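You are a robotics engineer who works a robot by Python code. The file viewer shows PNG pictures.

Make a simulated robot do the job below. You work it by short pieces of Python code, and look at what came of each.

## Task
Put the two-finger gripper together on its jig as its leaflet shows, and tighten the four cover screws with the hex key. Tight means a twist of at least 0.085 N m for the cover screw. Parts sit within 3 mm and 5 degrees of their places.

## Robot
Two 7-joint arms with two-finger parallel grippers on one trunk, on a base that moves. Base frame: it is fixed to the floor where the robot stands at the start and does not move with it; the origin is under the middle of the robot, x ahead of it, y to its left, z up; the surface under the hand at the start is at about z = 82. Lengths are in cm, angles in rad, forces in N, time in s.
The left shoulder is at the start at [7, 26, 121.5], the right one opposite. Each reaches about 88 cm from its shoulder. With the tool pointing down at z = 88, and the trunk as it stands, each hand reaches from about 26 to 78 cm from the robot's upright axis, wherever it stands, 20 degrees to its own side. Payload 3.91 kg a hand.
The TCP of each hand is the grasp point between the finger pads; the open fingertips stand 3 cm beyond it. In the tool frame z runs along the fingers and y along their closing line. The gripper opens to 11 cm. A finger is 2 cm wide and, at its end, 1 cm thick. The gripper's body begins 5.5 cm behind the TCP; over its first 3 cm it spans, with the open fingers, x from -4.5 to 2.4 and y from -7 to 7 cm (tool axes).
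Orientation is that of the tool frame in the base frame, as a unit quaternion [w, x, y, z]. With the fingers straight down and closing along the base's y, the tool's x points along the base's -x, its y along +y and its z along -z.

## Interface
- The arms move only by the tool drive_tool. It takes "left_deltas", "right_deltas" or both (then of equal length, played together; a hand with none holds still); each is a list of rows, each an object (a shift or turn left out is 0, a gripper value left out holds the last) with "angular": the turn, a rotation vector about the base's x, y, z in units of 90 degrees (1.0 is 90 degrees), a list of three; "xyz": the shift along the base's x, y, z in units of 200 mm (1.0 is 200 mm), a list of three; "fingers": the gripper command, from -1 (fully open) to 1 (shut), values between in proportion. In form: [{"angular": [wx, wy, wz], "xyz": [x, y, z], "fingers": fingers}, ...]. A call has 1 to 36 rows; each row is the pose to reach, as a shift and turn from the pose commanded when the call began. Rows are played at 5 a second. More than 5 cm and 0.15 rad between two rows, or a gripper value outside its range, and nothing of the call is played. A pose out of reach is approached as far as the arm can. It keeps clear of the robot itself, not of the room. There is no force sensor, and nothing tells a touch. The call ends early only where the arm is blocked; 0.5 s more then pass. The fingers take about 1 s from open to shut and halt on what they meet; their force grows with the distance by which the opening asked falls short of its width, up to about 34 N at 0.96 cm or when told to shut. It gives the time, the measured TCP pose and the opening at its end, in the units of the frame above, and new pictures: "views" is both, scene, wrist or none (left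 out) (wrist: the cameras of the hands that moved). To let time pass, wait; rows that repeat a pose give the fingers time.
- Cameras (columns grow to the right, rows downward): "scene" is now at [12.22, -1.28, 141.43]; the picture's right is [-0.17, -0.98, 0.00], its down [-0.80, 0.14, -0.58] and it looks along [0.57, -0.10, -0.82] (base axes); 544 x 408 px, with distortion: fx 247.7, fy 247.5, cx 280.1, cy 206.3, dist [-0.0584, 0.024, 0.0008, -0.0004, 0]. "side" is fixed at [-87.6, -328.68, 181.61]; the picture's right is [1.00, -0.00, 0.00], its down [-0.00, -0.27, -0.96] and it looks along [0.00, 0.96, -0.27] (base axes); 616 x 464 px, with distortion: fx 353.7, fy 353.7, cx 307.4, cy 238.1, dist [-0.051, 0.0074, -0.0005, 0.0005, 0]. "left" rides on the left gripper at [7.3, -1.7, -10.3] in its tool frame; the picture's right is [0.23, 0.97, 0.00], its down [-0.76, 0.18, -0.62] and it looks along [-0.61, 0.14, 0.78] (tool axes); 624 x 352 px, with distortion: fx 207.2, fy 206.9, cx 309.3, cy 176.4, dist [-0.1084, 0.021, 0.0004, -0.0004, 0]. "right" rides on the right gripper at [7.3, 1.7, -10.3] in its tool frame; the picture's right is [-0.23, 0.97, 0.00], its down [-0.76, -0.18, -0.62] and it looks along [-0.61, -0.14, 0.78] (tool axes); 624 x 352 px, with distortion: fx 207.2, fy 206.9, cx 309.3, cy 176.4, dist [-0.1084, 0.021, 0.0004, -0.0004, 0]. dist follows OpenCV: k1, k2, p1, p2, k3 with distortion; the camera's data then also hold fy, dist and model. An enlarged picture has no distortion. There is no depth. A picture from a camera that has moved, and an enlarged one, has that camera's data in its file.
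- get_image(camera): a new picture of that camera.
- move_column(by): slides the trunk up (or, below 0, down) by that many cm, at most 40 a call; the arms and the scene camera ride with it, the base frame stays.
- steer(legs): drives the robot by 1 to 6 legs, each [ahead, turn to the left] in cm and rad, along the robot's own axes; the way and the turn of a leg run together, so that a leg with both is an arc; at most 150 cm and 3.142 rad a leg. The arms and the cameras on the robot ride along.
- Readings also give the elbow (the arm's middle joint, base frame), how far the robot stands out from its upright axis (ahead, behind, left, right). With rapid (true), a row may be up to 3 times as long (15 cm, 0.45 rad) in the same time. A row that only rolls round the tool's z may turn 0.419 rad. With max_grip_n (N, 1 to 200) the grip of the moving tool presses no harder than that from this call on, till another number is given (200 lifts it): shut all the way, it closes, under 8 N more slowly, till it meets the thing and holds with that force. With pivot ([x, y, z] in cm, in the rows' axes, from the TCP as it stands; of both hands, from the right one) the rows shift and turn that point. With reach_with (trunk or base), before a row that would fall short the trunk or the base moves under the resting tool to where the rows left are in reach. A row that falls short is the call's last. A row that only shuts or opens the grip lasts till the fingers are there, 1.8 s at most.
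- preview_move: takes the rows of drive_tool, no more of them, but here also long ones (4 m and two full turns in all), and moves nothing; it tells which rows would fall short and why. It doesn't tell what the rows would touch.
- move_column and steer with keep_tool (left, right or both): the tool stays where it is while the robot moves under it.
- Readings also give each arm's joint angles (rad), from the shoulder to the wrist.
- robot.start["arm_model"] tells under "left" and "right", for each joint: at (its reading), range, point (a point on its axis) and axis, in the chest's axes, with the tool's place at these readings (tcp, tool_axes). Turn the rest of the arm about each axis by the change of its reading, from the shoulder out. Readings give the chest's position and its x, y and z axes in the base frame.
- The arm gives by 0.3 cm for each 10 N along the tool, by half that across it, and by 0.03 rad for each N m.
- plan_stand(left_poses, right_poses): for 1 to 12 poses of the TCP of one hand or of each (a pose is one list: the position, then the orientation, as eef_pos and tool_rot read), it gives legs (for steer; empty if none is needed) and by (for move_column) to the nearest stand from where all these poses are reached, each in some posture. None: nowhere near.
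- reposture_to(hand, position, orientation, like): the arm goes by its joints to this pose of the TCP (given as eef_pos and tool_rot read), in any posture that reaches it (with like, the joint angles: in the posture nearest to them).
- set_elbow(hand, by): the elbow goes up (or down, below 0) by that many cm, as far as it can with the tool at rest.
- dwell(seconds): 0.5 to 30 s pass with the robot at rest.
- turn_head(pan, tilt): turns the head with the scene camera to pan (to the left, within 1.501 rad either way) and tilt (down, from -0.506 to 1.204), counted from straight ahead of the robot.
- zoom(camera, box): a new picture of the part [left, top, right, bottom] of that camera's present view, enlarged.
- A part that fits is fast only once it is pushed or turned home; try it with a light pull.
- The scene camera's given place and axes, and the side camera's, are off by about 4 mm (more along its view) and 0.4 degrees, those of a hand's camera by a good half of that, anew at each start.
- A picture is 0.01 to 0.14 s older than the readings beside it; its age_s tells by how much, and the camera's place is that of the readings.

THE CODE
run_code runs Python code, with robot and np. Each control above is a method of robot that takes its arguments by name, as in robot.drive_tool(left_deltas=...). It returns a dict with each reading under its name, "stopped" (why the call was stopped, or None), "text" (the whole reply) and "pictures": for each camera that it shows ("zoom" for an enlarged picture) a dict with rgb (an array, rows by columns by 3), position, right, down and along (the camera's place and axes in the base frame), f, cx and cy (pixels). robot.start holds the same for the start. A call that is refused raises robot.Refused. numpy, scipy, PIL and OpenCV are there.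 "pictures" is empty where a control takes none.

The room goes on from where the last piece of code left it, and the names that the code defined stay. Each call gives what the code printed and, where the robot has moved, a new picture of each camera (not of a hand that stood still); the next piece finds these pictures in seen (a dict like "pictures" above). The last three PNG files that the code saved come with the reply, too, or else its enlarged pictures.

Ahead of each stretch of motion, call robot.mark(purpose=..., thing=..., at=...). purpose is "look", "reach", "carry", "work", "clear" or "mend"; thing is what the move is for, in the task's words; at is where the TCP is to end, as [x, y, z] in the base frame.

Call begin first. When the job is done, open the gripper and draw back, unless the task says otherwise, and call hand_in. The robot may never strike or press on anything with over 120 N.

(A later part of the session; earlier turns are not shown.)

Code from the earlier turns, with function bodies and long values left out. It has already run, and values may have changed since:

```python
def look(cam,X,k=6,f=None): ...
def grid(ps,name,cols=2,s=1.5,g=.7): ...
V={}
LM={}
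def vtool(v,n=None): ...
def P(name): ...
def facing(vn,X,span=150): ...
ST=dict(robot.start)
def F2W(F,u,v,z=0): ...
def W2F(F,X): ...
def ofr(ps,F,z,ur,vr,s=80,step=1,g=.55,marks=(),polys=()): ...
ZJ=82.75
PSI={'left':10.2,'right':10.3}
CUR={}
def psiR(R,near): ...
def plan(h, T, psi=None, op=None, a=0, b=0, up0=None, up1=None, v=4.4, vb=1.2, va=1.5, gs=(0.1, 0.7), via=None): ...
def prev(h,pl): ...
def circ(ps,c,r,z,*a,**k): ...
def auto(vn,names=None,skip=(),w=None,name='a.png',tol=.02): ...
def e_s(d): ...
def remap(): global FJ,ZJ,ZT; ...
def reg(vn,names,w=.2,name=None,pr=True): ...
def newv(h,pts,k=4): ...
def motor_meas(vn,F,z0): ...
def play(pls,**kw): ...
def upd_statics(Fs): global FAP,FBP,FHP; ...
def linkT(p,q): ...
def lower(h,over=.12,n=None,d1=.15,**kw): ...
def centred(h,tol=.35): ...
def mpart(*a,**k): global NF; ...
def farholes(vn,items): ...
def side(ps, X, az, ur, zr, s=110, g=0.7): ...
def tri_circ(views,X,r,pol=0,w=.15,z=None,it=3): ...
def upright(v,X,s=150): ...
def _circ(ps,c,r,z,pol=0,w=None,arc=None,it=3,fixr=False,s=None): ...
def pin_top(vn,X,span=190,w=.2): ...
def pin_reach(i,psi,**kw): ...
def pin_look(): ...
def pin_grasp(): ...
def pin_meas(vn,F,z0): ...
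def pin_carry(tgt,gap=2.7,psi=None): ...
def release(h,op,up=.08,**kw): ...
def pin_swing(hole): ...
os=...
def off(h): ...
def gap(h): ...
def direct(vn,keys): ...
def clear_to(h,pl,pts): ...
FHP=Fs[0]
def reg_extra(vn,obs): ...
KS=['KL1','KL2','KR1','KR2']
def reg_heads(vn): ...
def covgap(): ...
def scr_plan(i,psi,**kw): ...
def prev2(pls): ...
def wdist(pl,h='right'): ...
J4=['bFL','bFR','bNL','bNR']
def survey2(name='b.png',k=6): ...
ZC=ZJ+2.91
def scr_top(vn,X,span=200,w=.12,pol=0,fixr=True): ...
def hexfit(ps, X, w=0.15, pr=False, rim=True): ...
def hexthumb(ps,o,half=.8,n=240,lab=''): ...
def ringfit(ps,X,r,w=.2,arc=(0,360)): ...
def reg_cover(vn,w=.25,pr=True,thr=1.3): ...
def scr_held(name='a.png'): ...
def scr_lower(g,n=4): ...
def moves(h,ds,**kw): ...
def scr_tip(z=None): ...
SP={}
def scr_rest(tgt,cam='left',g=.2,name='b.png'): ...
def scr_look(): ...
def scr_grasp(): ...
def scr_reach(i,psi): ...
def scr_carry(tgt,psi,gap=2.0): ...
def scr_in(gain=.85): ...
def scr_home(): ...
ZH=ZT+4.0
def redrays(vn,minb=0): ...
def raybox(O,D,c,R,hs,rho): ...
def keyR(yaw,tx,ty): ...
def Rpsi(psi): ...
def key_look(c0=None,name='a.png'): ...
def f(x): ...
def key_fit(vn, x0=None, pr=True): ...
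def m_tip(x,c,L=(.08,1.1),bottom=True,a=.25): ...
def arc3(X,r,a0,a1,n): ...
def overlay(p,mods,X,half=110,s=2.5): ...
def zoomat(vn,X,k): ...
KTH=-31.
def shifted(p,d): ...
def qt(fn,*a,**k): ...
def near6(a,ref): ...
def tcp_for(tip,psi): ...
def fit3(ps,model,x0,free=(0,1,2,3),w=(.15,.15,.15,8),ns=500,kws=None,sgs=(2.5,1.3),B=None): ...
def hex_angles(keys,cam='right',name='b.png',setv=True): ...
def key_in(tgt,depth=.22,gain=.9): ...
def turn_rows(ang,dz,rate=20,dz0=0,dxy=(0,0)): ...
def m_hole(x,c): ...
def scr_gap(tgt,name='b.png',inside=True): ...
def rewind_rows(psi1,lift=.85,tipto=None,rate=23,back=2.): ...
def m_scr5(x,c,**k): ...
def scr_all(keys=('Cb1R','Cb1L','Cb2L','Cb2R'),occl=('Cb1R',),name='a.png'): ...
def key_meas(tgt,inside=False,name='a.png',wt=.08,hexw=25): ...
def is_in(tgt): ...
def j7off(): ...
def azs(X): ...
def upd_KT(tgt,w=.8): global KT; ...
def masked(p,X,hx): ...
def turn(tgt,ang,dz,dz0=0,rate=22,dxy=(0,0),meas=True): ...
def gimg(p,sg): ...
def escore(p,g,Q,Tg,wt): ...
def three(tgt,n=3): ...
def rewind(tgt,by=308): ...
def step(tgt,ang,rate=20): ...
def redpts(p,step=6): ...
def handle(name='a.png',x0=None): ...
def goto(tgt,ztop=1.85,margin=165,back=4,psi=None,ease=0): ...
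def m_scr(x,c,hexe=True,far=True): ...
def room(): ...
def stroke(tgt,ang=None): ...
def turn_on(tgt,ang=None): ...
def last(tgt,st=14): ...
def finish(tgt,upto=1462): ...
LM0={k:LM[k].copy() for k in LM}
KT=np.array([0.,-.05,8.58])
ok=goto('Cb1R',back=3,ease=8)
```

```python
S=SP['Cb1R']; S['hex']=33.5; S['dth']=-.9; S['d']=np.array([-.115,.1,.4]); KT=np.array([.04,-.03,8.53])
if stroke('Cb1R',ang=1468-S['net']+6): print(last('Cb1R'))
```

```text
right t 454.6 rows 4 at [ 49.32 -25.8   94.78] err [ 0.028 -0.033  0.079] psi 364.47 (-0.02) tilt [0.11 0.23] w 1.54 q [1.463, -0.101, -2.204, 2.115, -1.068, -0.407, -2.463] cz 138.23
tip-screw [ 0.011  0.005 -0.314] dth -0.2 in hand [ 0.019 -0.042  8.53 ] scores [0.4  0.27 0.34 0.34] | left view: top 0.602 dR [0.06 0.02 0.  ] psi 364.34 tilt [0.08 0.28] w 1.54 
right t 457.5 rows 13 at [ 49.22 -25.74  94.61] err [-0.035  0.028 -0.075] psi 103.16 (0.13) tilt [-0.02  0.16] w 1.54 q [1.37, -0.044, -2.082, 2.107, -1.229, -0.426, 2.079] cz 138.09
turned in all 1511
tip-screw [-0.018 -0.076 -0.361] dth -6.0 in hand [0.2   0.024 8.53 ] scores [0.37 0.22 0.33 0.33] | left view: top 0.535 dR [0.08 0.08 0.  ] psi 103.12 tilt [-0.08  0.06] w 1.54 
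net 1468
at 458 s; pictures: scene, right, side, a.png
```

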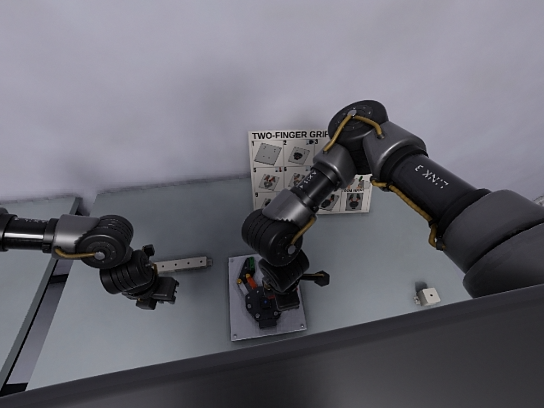

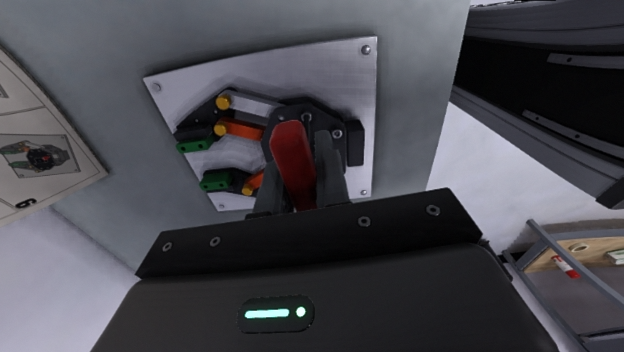

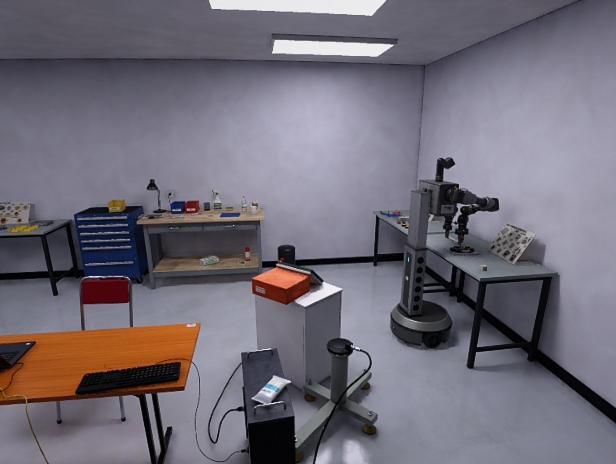

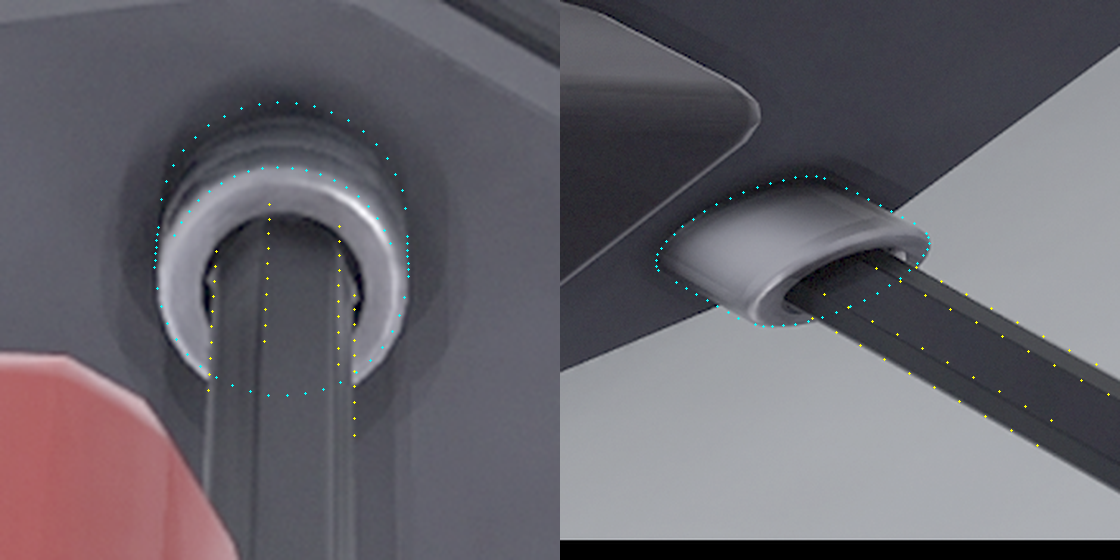

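```python
KT=np.array([.03,-.03,8.53])
print(last('Cb1R')); x=handle('c.png')
```

```text
step 14 (got 13.5) net 1482 psi 89.6 w 1.58 z 94.61 
step 14 (got 14.3) net 1496 psi 75.3 w 1.71 z 94.60 
tip-screw [-0.02  -0.063 -0.374] dth 26.3 in hand [0.126 0.004 8.53 ] scores [0.38 0.22 0.35 0.35] | left view: top 0.529 dR [0.08 0.02 0.  ] psi 75.50 tilt [0.03 0.2 ] w 1.71 
True
handle in hand [  1.73   0.86  -6.35  12.1  -11.69  -5.88] 210 0.0981
at 459 s; pictures: scene, right, side, a.png, c.png
```

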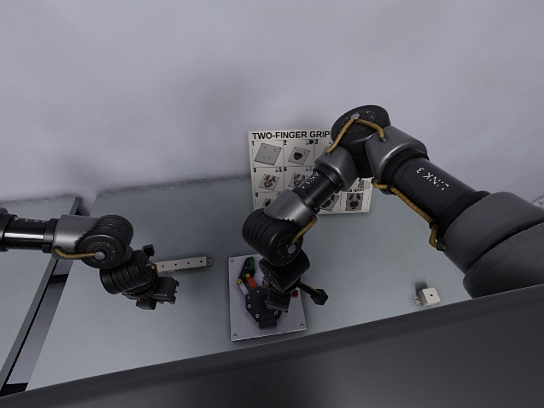

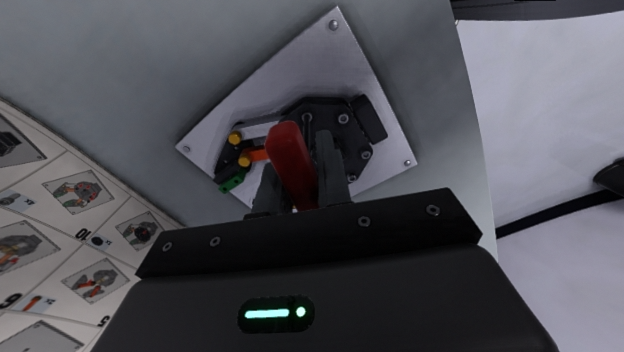

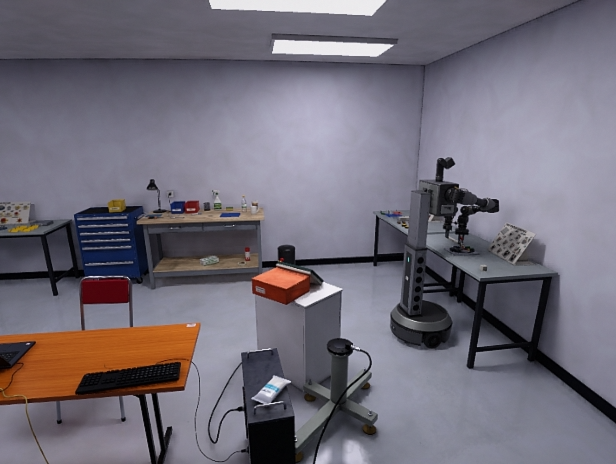

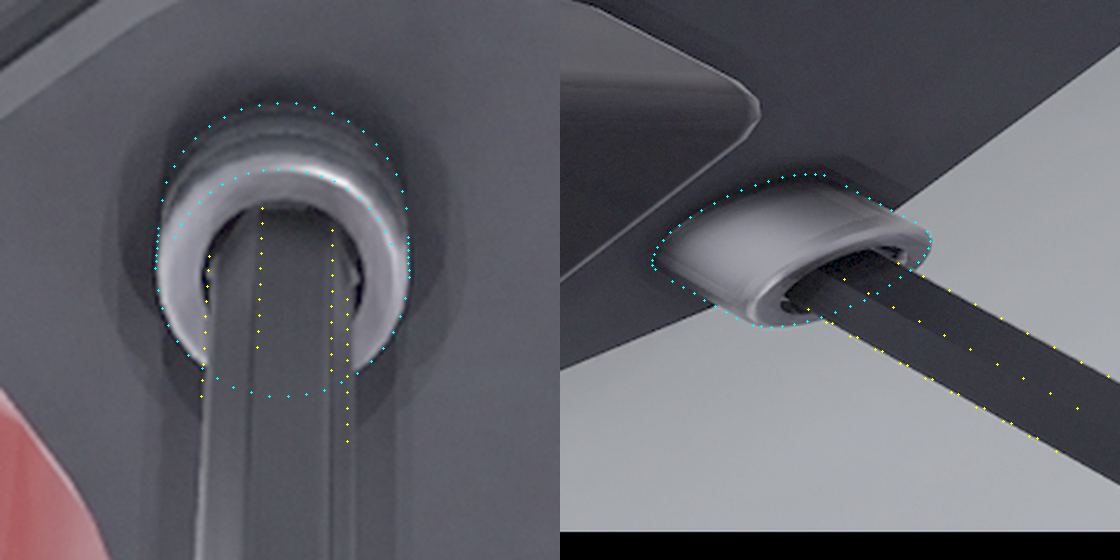

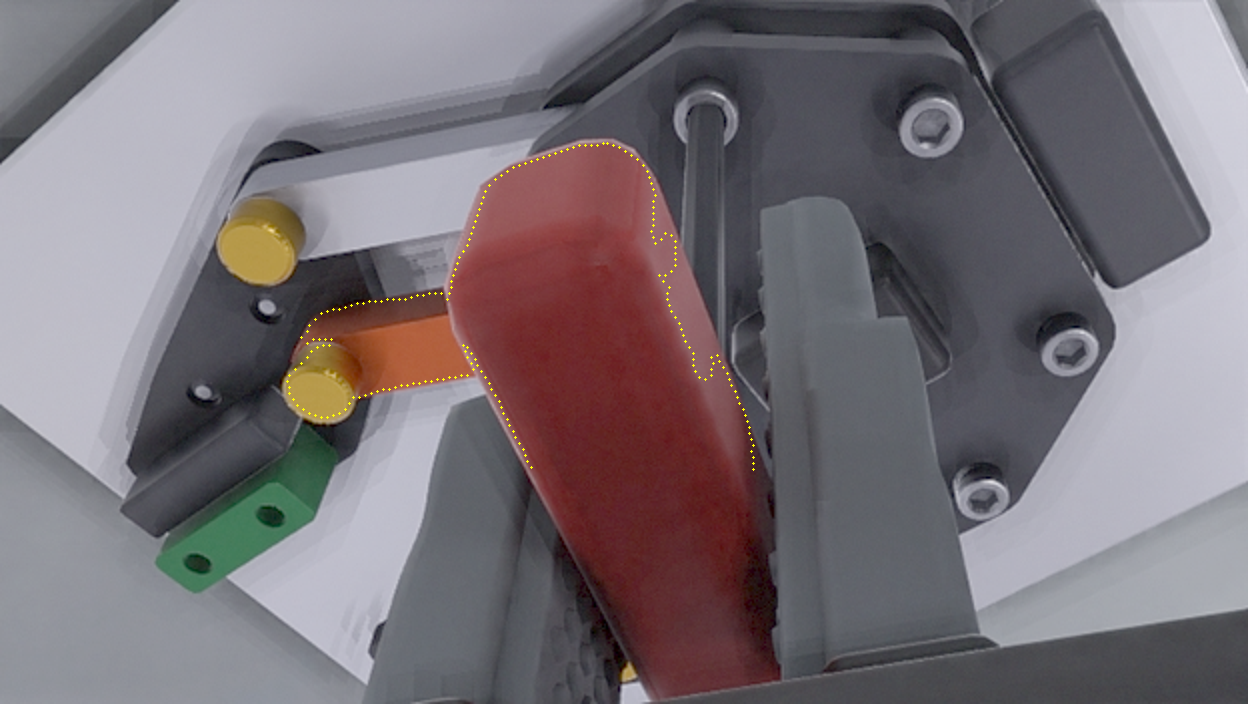

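```python
h='right'; SP['Cb1R']['top']=ZC+.6; KT=np.array([.04,-.03,8.53]); HC=np.array([50.92,-68.88,ZH])
c0,p0=CUR[h].copy(),PSI[h]
pre=np.array([[*(c0+[0,0,z]),p0+a,1.] for z,a in((.04,4),(.08,8),(.12,8))])
CUR[h]=pre[-1,:3].copy(); PSI[h]=p0+8
T=tcp_for(HC+[0,0,.7],278.1); pl=np.r_[pre,plan(h,T,278.1,a=1.6,b=1.4,up0=1.2,up1=1.0,via=[[60.5,-47,96.5]],va=.7,vb=.6)]
CUR[h]=c0; PSI[h]=p0
print(np.c_[pl[:,:4].round(1),wdist(pl)]); txt=prev(h,np.r_[pl,[[T[0],T[1],90.9,278.1,1]]]); print(txt)
if txt.startswith('every') and wdist(pl).min()>30.5:
    robot.mark(purpose='carry',thing='hex key',at=[T[0],T[1],90.95]); play({h:pl})
    grid([look('right',HC+[0,0,.4],k=8),look('scene',HC,k=16),look('side',HC+[0,0,1],k=60)],'a.png',cols=3,s=1,g=.8)
```

```text
[[ 49.3 -25.8  94.7  79.5  39.1]
 [ 49.3 -25.8  94.7  83.5  39.1]
 [ 49.3 -25.8  94.8  83.5  39. ]
 [ 49.3 -25.8  95.   83.5  38.9]
 [ 49.3 -25.8  95.5  83.5  38.6]
 [ 49.3 -25.8  96.2  83.5  38.2]
 [ 49.8 -26.9  96.7  89.5  37.4]
 [ 50.5 -28.7  96.9  97.9  36.6]
 [ 51.2 -30.5  96.9 106.2  35.8]
 [ 51.7 -32.3  97.  114.5  35.2]
 [ 52.2 -34.1  97.  122.8  34.5]
 [ 52.6 -36.   97.  131.2  34. ]
 [ 53.  -37.8  97.  139.5  33.4]
 [ 53.3 -39.7  97.  147.8  33. ]
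 [ 53.6 -41.6  97.  156.2  32.6]
 [ 53.8 -43.5  97.  164.5  32.3]
 [ 53.9 -45.4  97.  172.8  32.1]
 [ 54.  -47.2  97.1 181.1  31.9]
 [ 54.1 -49.1  97.1 189.5  31.8]
 [ 54.1 -51.   97.1 197.8  31.8]
 [ 54.  -52.9  97.1 206.1  31.8]
 [ 53.9 -54.8  97.1 214.4  31.9]
 [ 53.7 -56.7  97.1 222.8  32.1]
 [ 53.5 -58.6  97.1 231.1  32.4]
 [ 53.2 -60.5  97.1 239.4  32.7]
 [ 52.8 -62.3  97.1 247.7  33.1]
 [ 52.4 -64.2  97.  256.1  33.6]
 [ 51.9 -66.   97.  264.4  34.1]
 [ 51.4 -67.8  96.9 272.7  34.7]
 [ 51.  -68.9  96.4 278.1  35.4]
 [ 51.  -68.9  95.8 278.1  35.7]
 [ 51.  -68.9  95.4 278.1  36. ]
 [ 51.  -68.9  95.2 278.1  36.1]]
every row is in reach
right t 466.0 rows 33 at [ 50.88 -69.02  95.3 ] err [-0.075 -0.105  0.069] psi 277.70 (-0.40) tilt [ 0.01 -0.16] w 1.56 q [1.353, 1.508, -2.142, 2.232, -0.906, -0.463, -2.531] cz 138.08
at 466 s; pictures: scene, right, side, a.png
```

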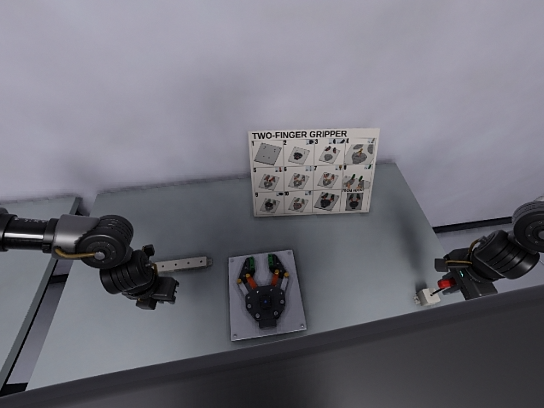

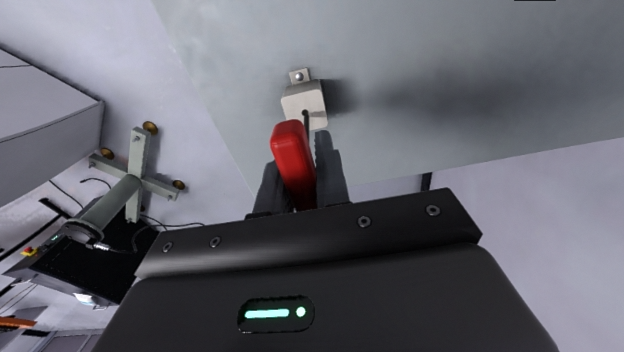

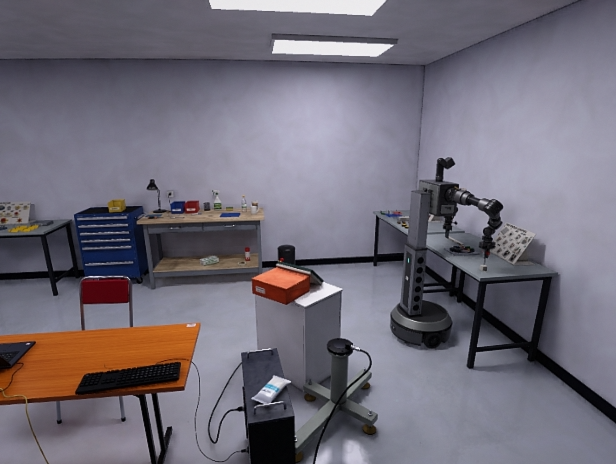

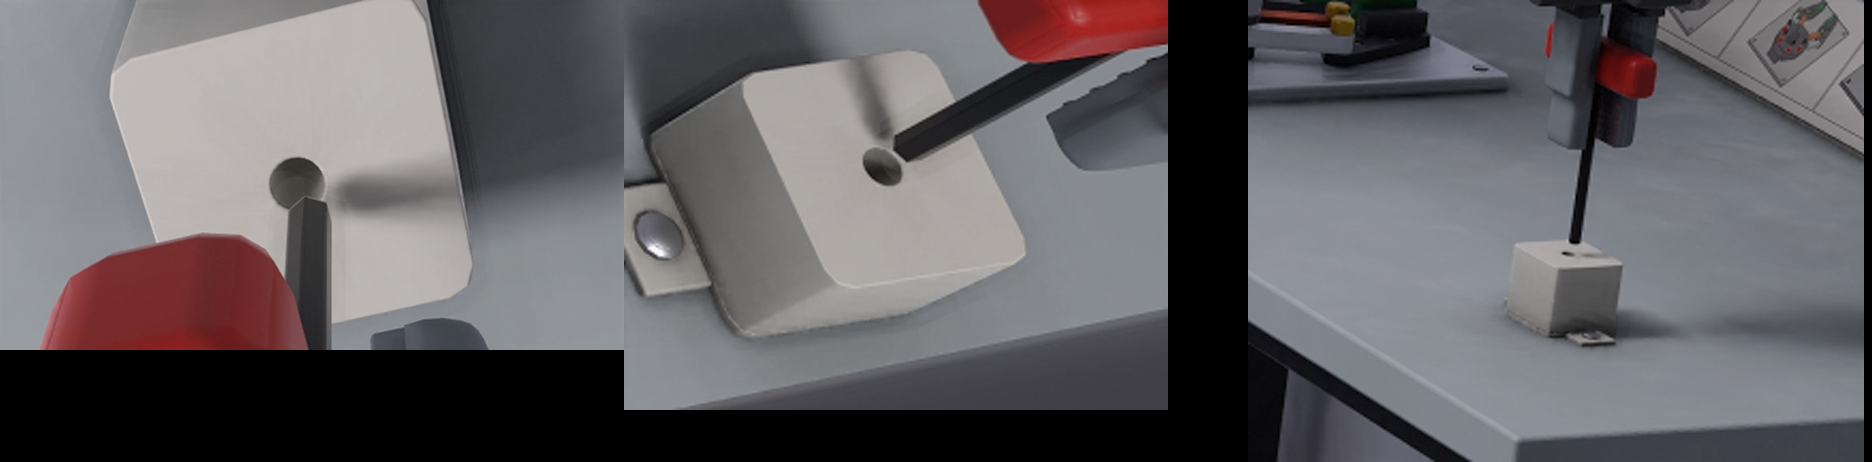

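```python
def holder_meas(name='a.png',inside=False):
    vR=newv('right',[],k=6); t,R=vtool(V[vR]); psi=psiR(R,PSI['right']); pR=zoomat(vR,HC+[0,0,.4],8)
    oh=circ([pR],ringfit([pR],HC,.36,.3,arc=facing(vR,HC,220)),.36,ZH,1,w=.06,arc=facing(vR,HC,220)); d=HC-oh[:3]; pR=shifted(pR,d); t=t+d
    CUR['right']=t.copy(); PSI['right']=psi; tip0=t+R@KT
    xt,sc=fit3([pR],m_tip,[*tip0,psi+KTH],free=(0,1),w=(.25,.25,0,0),ns=900,kws=[dict(a=.245)])
    vS=newv('scene',[],k=6); pS=zoomat(vS,HC+[0,0,.5],10); o2=ringfit([pS],HC,oh[3],.4); pS=shifted(pS,HC-o2[:3])
    x2,s2=fit3([pR,pS],m_tip,xt,free=(0,1,2),w=(.1,.1,.2,0),ns=900,kws=[dict(a=.245)]*2)
    print('hole r %.2f'%oh[3],'tip-hole',(xt[:3]-HC).round(3),round(sc,2),'with head camera',(x2[:3]-HC).round(3),round(s2,2),'in hand',((xt[:3]-t)@R).round(3))
    Q,T=arc3(HC,oh[3],0,6.2,30); grid([overlay(p,[(Q,),m_tip(x2,p['position'],a=.245)],HC+[0,0,.4],half=hf,s=280/hf) for p,hf in((pR,90),(pS,50))],name,s=1); return xt[:3]-HC,x2[:3]-HC
d1,d2=holder_meas()
```

```text
hole r 0.36 tip-hole [ 0.162 -0.148  0.757] 0.34 with head camera [ 0.16  -0.164  0.698] 0.4 in hand [-0.01  -0.018  8.53 ]
at 466 s; pictures: a.png
```

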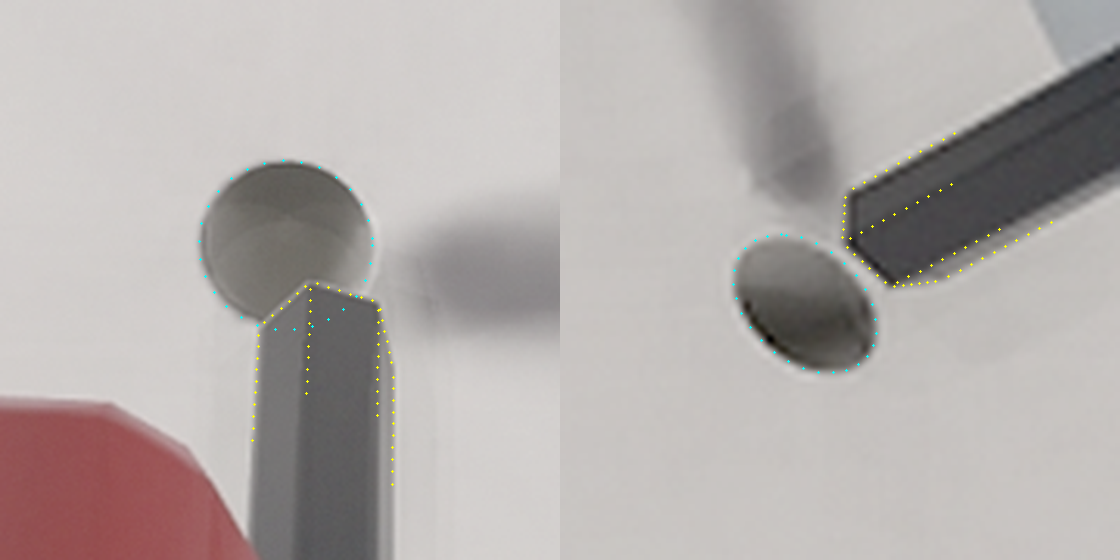

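```python
d=-np.array([.16,-.155])*.92
moves('right',[(*d,-.1,.3),(*d,-.4,.3),(*d,-.75,.3),(*d,-.95,.3)])
grid([look('right',HC,k=12),look('scene',HC,k=24)],'a.png',cols=2,s=1.2,g=.8)
```

```text
right t 467.1 rows 4 at [ 50.68 -68.83  94.57] err [-0.277  0.026  0.232] psi 277.87 (-0.18) tilt [ 0.01 -0.16] w 1.56 q [1.328, 1.494, -2.154, 2.224, -0.873, -0.482, -2.539] cz 138.01
at 467 s; pictures: scene, right, side, a.png
```

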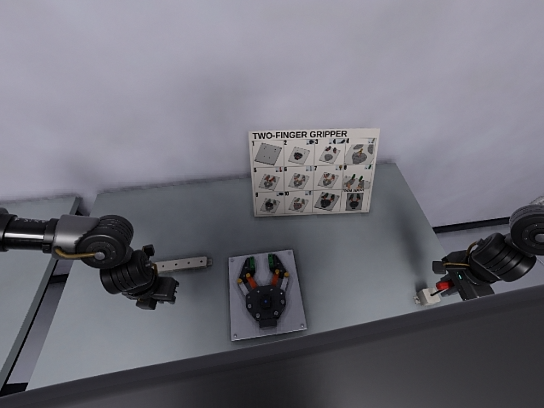

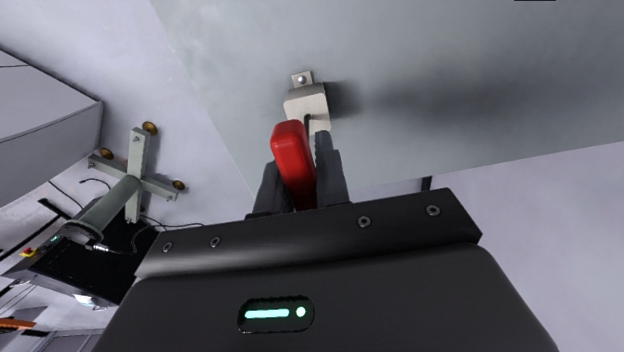

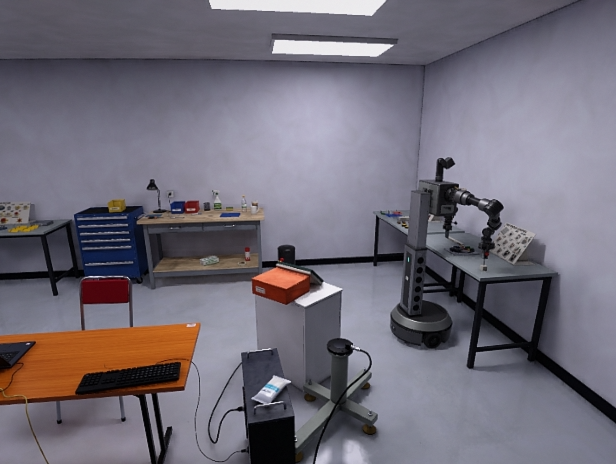

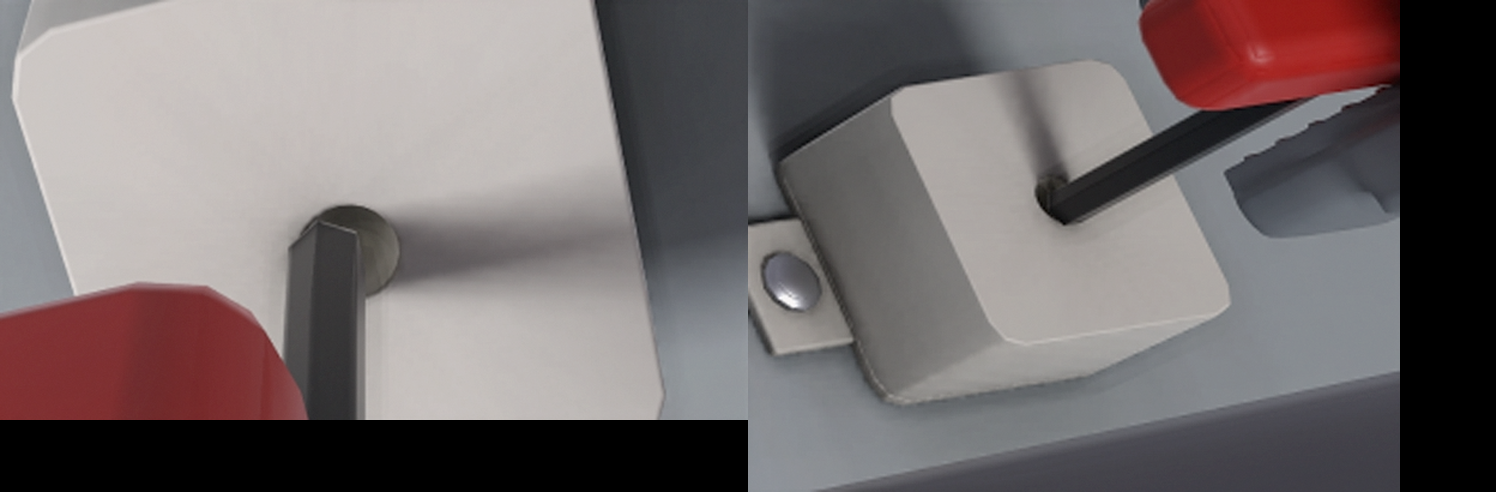

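```python
d1,d2=holder_meas('b.png'); d=-d1[:2]*.85
if np.hypot(*d)<.25:
    robot.mark(purpose='mend',thing='hex key',at=(CUR['right']+[*d,-.3]).tolist())
    moves('right',[(0,0,.22),(*d,.25),(*d,.05),(*d,-.1)])
grid([look('right',HC,k=12),look('scene',HC,k=24)],'a.png',cols=2,s=1.2,g=.8)
```

```text
hole r 0.39 tip-hole [-0.153  0.034  0.078] 0.25 with head camera [-0.147  0.041  0.052] 0.3 in hand [-0.041 -0.049  8.53 ]
right t 468.3 rows 4 at [ 50.84 -68.97  94.14] err [-0.099 -0.185 -0.368] psi 277.70 (-0.08) tilt [-0.09  0.08] w 1.56 q [1.316, 1.485, -2.155, 2.208, -0.852, -0.476, -2.55] cz 138.15
at 468 s; pictures: scene, right, side, b.png, a.png
```

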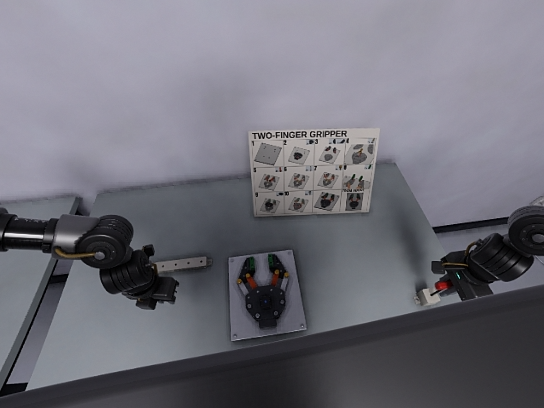

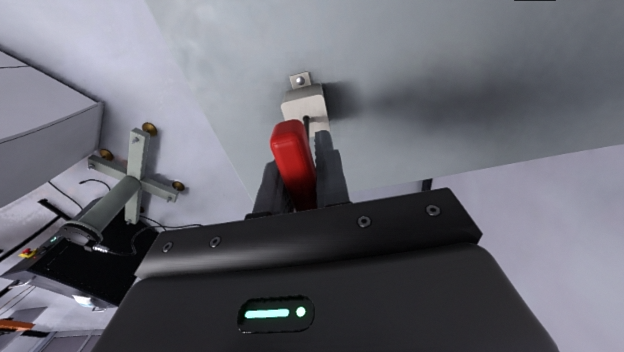

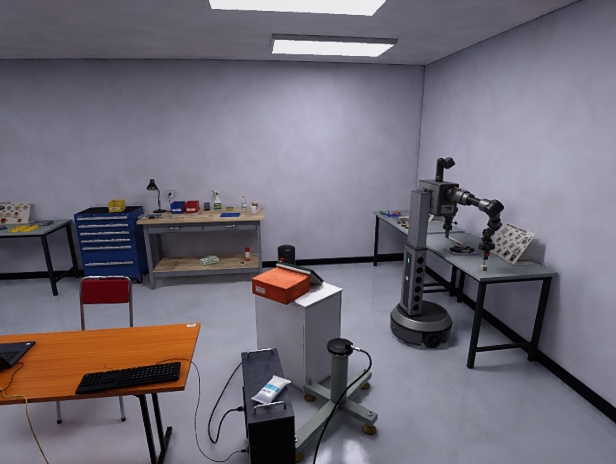

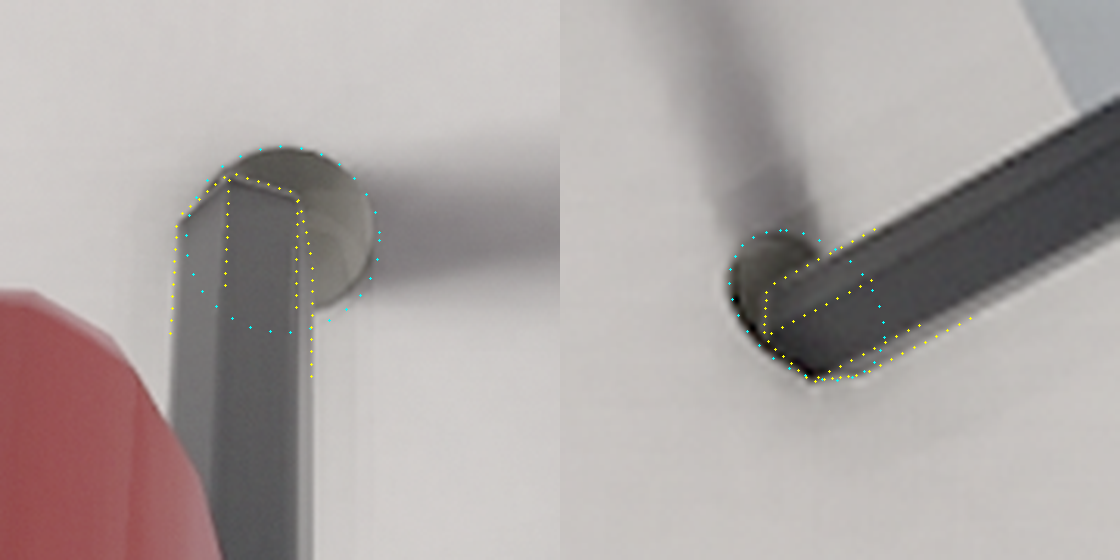

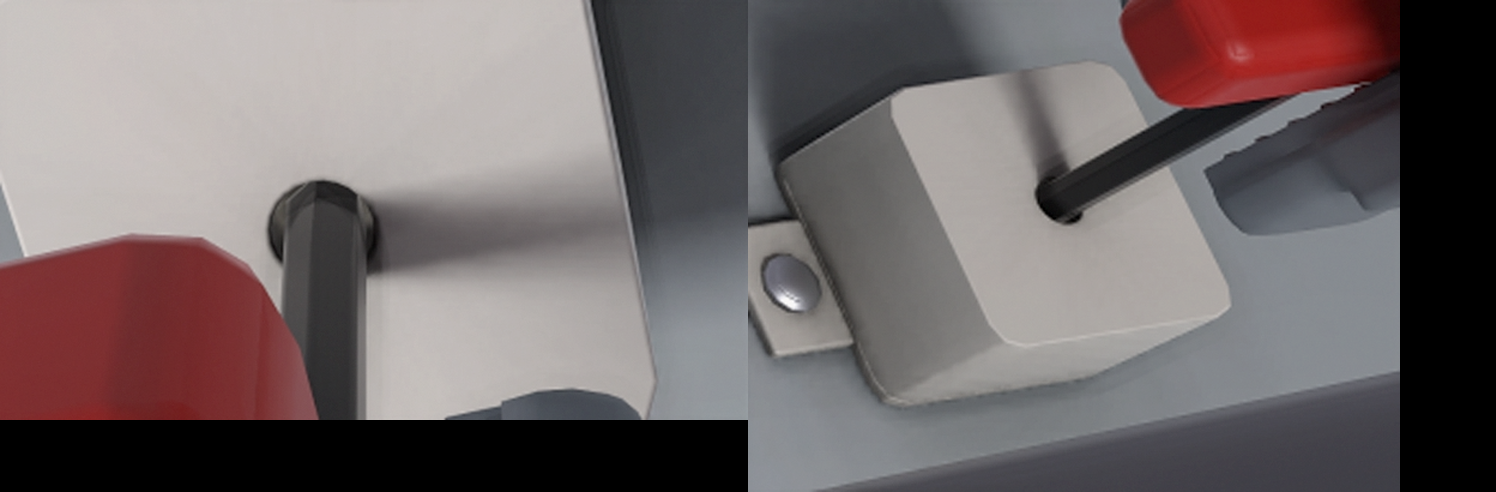

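```python
LM['Phb1R']=LM0['Phb1R'].copy()
vn=newv('scene',[LM[k] for k in J4]+[F2W(FJ,u,v,ZJ+1) for u in(-9,-5,0,5,9) for v in(-7,0,7)],k=6); reg(vn,J4)
ofr(P(vn),FHP,ZJ+2.9,(-7,17),(-9,9),s=45,step=0,g=.5).save('b.png')
vL=newv('left',[LM[k] for k in J4+KS],k=8); qt(auto,vL,J4,w=.3,name=None); qt(reg_heads,vL); ims=[]; got={}
for k in ['Cb1R','Cb1L','Cb2L','Cb2R']:
    A=LM['Ph'+k[1:]]; X=np.array([A[0],A[1],ZC+.6]); pS=zoomat(vn,X,12); pL=zoomat(vL,X-[0,0,.3],10)
    o=hexfit([pS],X,w=.21); x,sc=fit3([pL],m_scr,[o[0],o[1],X[2],o[4]],free=(0,2),w=(.1,0,.15,0),ns=400,kws=[{}]); got[k]=o[:2]
    print(k,'off',(o[:2]-A[:2]).round(2),'hex %.1f'%o[4],'head top over cover %.2f'%(x[2]-ZC)); ims+=[hexthumb([pS],o,n=300,lab=k),overlay(pL,[],X-[0,0,.3],half=125,s=1.2)]
grid(ims,'a.png',cols=4,s=1)
A=np.array([W2F(FJ,LM['Ph'+k[1:]])[:2] for k in got]) if False else None
P0=np.array([LM['Ph'+k[1:]][:2] for k in got]); P1=np.array(list(got.values())); a=P0-P0.mean(0); b=P1-P1.mean(0)
print('housing turned %.2f deg from where I set it (8.7; jig %.2f), shifted'%(np.degrees(np.arctan2((a[:,0]*b[:,1]-a[:,1]*b[:,0]).sum(),(a*b).sum())),FJ[2]),(P1.mean(0)-P0.mean(0)).round(2))
for k in KS: o=pin_top(vn,LM[k],span=200); print(k,(o[:2]-LM[k][:2]).round(2),end=' ')
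qt(auto,vn,['PL1','PL2','PR1','PR2'],w=.2,name=None); print({k:(circ(P(vn),LM[k],.3,LM[k][2],1,w=.15)[:2]-LM[k][:2]).round(2).tolist() for k in['PL1','PL2','PR1','PR2']})
grid([look('left',F2W(FHP,2,0,ZC),k=2.6),look('side',F2W(FHP,3,0,ZC),k=50)],'c.png',s=1.5,g=.5)
```

```text
S307 {'bFL': [-0.04, -0.02], 'bFR': [-0.01, 0.02], 'bNL': [-0.0, 0.01], 'bNR': [0.04, -0.01]}
reg [-0.01 -0.    0.01] [ 0.01 -0.   -0.03] maxres 1.1
Cb1R off [-0.14 -0.04] hex 0.0 head top over cover 0.56
Cb1L off [ 0.1  -0.02] hex 58.4 head top over cover 0.55
Cb2L off [0.04 0.05] hex 52.7 head top over cover 0.55
Cb2R off [-0.09  0.02] hex 4.2 head top over cover 0.55
housing turned -1.48 deg from where I set it (8.7; jig 8.16), shifted [-0.02  0.  ]
KL1 [0.02 0.  ] KL2 [ 0.04 -0.03] KR1 [-0.06 -0.02] KR2 [-0.03 -0.07] {'PL1': [0.03, 0.01], 'PL2': [0.03, 0.03], 'PR1': [0.02, -0.03], 'PR2': [0.02, -0.04]}
at 468 s; pictures: b.png, a.png, c.png
```

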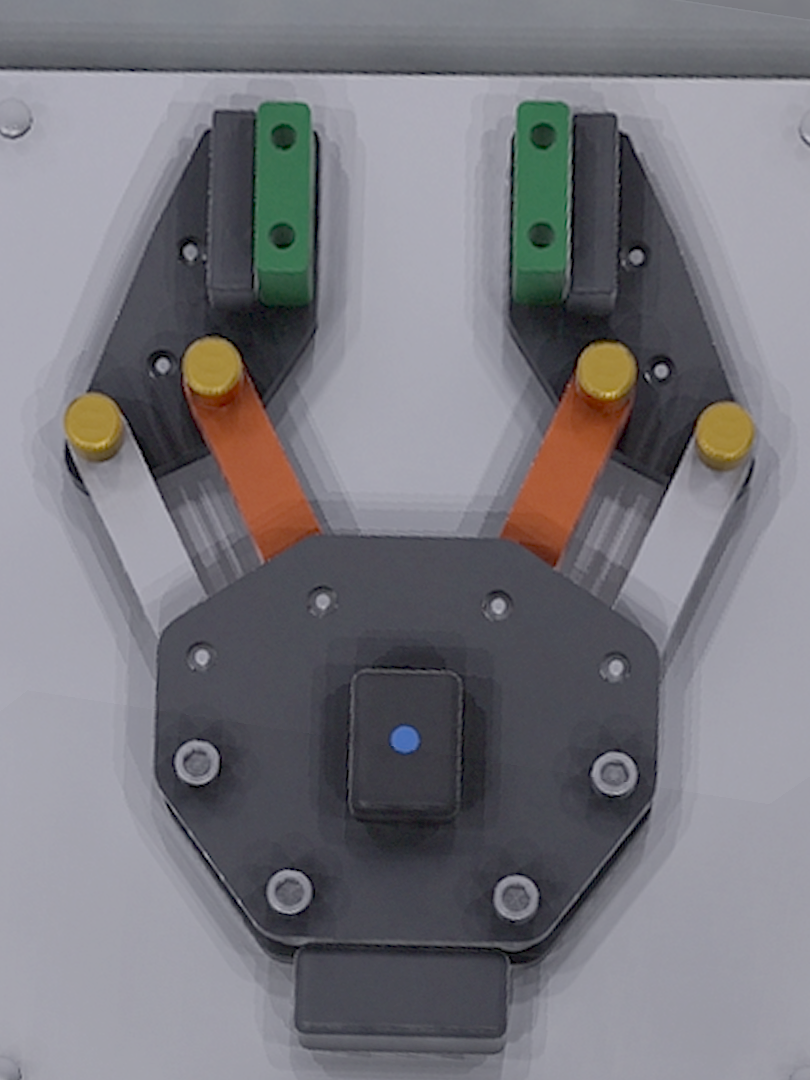

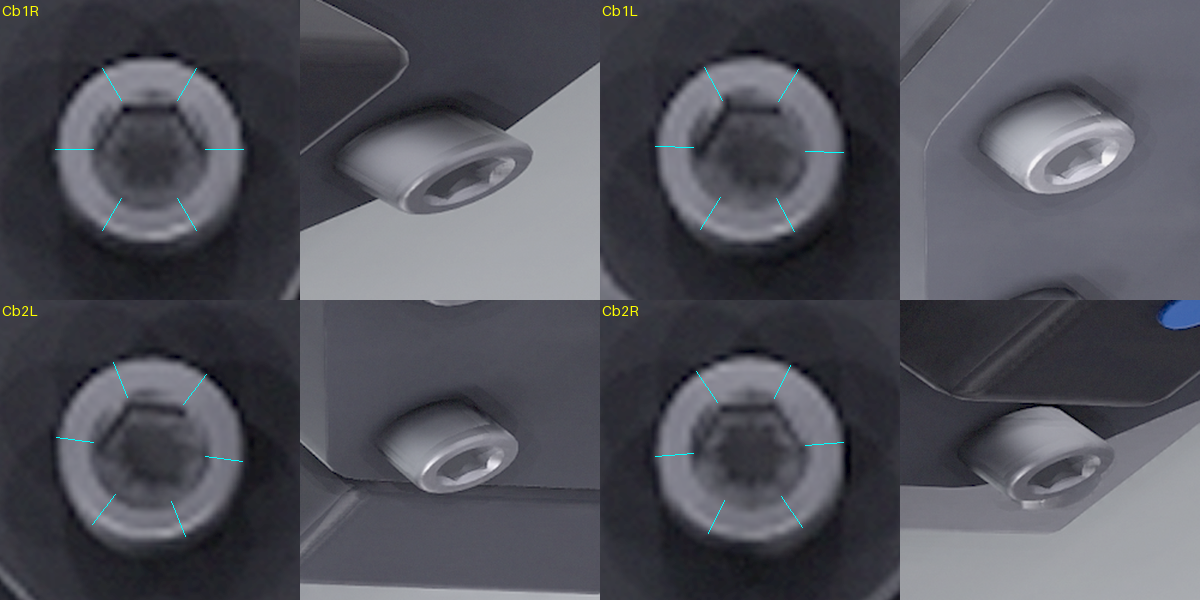

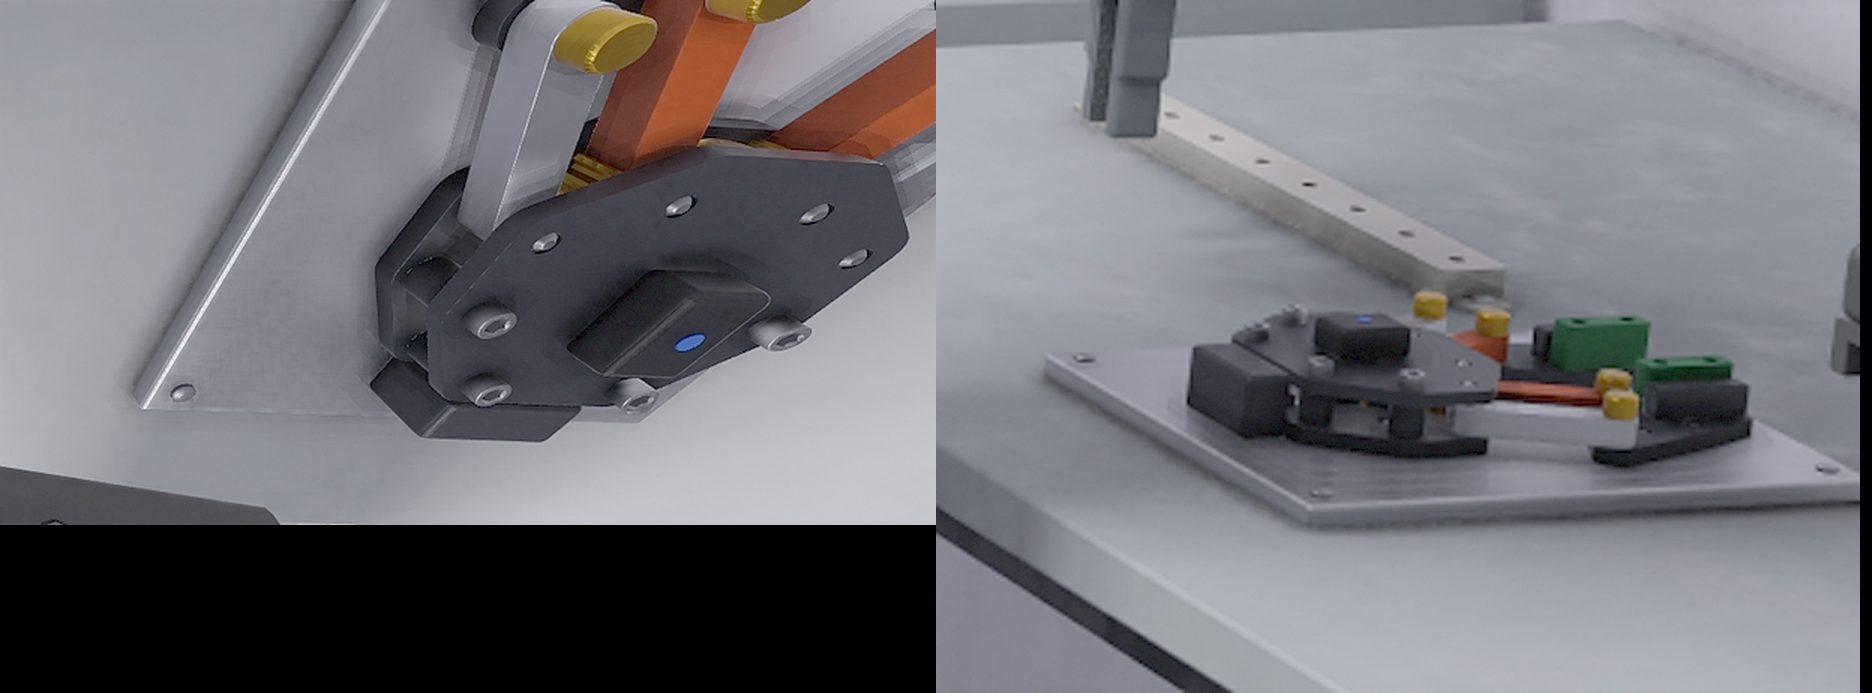

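```python
h='right'; robot.mark(purpose='carry',thing='hex key',at=[CUR[h][0],CUR[h][1],90.97])
dz=90.97-CUR[h][2]; moves(h,[(0,0,dz*x) for x in(.12,.38,.64,.86,1.)])
print(ST['right_eef_pos'])
if CUR[h][2]<91.25:
    release(h,4.5,up=.03,max_grip_n=200)
grid([look('right',HC+[0,2,3],k=3),look('side',HC+[0,0,3],k=40)],'a.png',cols=2,s=1.2,g=.8)
```

```text
right t 469.6 rows 5 at [ 50.87 -68.84  90.84] err [ 0.03  0.13 -0.13] psi 278.19 (0.48) tilt [-0.08 -0.09] w 1.56 q [1.227, 1.422, -2.185, 2.128, -0.714, -0.494, -2.611] cz 138.15
[50.87, -68.84, 90.84]
right t 470.4 rows 1 at [ 50.89 -68.85  90.83] err [ 0.02 -0.01 -0.04] psi 278.19 (0.00) tilt [0. 0.] w 4.5 q [1.227, 1.422, -2.185, 2.128, -0.712, -0.492, -2.613] cz 138.15
at 470 s; pictures: scene, right, side, a.png
```

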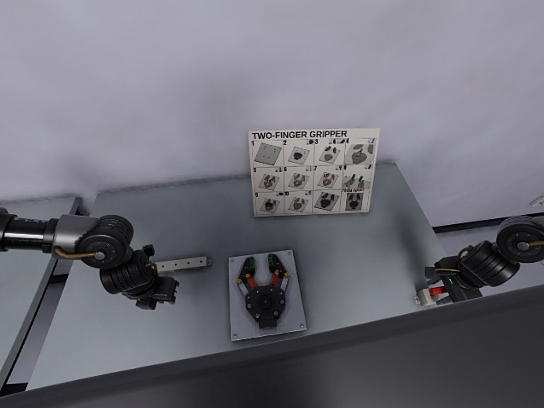

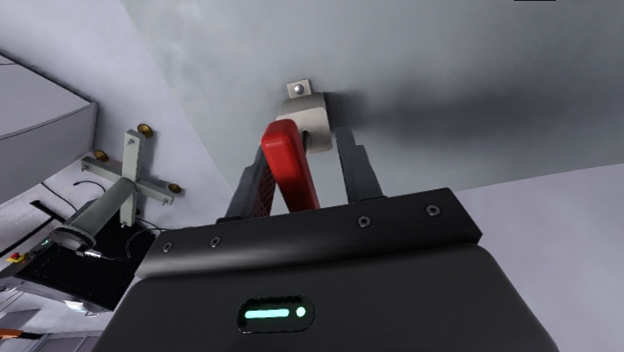

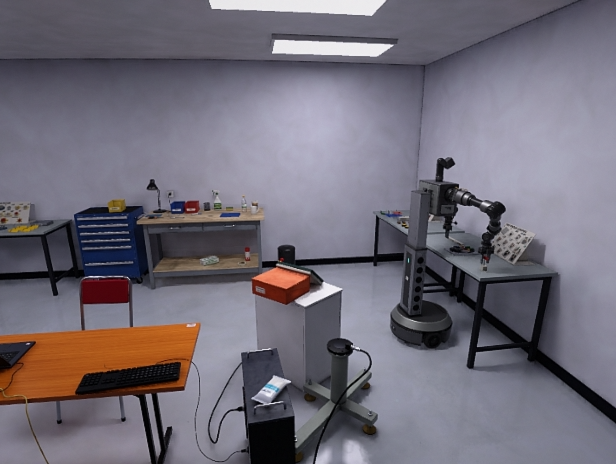

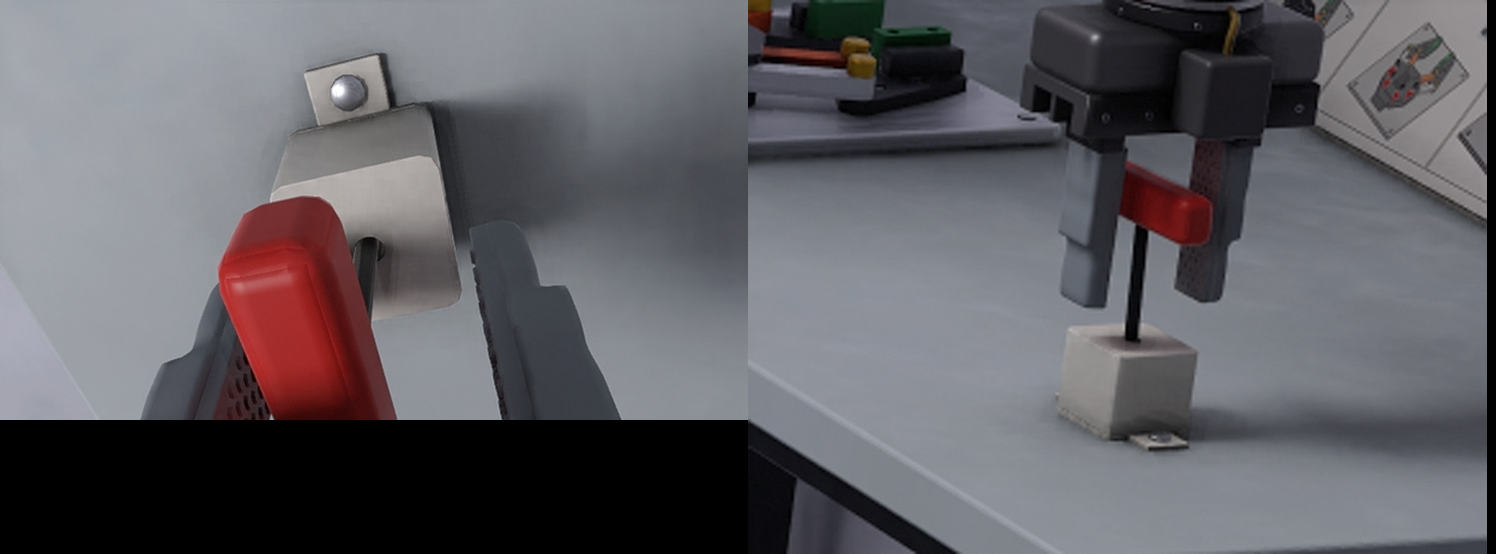

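```python
plR=plan('right',[52.5,-70.5,103],op=8,a=6.5,up0=3,va=2.2,v=2.5,gs=(0.,.8))
plL=plan('left',[49,9,101],op=8,v=2.2)
print(wdist(plR).min(),wdist(plL,'left').min()); txt=prev2({'right':plR,'left':plL}); print(txt)
if txt.startswith('every') and wdist(plR).min()>30 and wdist(plL,'left').min()>30:
    robot.mark(purpose='clear',thing='hex key',at=plR[-1,:3].tolist()); play({'right':plR,'left':plL})
    grid([look('scene',F2W(FHP,4,0,ZC),k=4),look('side',[51,-45,86],k=16),look('right',HC+[0,0,3],k=3)],'a.png',cols=2,s=1.5,g=.6)
```

```text
33.3 33.6
every row is in reach
right t 472.5 rows 8 at [ 52.56 -70.58 103.11] err [ 0.06 -0.08  0.11] psi 277.87 (-0.32) tilt [0.15 0.17] w 8.02 q [1.484, 1.635, -1.906, 2.332, -1.246, -0.283, -2.452] cz 138.5
left t 472.5 rows 8 at [ 49.04   9.03 100.94] err [ 0.04  0.03 -0.06] psi -182.41 (0.00) tilt [-0.12 -0.23] w 7.97 q [1.592, 0.775, -2.136, 2.318, -1.133, -0.351, -0.332] cz 138.5
["left joints allow a turn about the tool's z of: [2.618, -3.316]", "right joints allow a turn about the tool's z of: [5.411, -0.524]"]
at 472 s; pictures: scene, right, left, side, a.png
```

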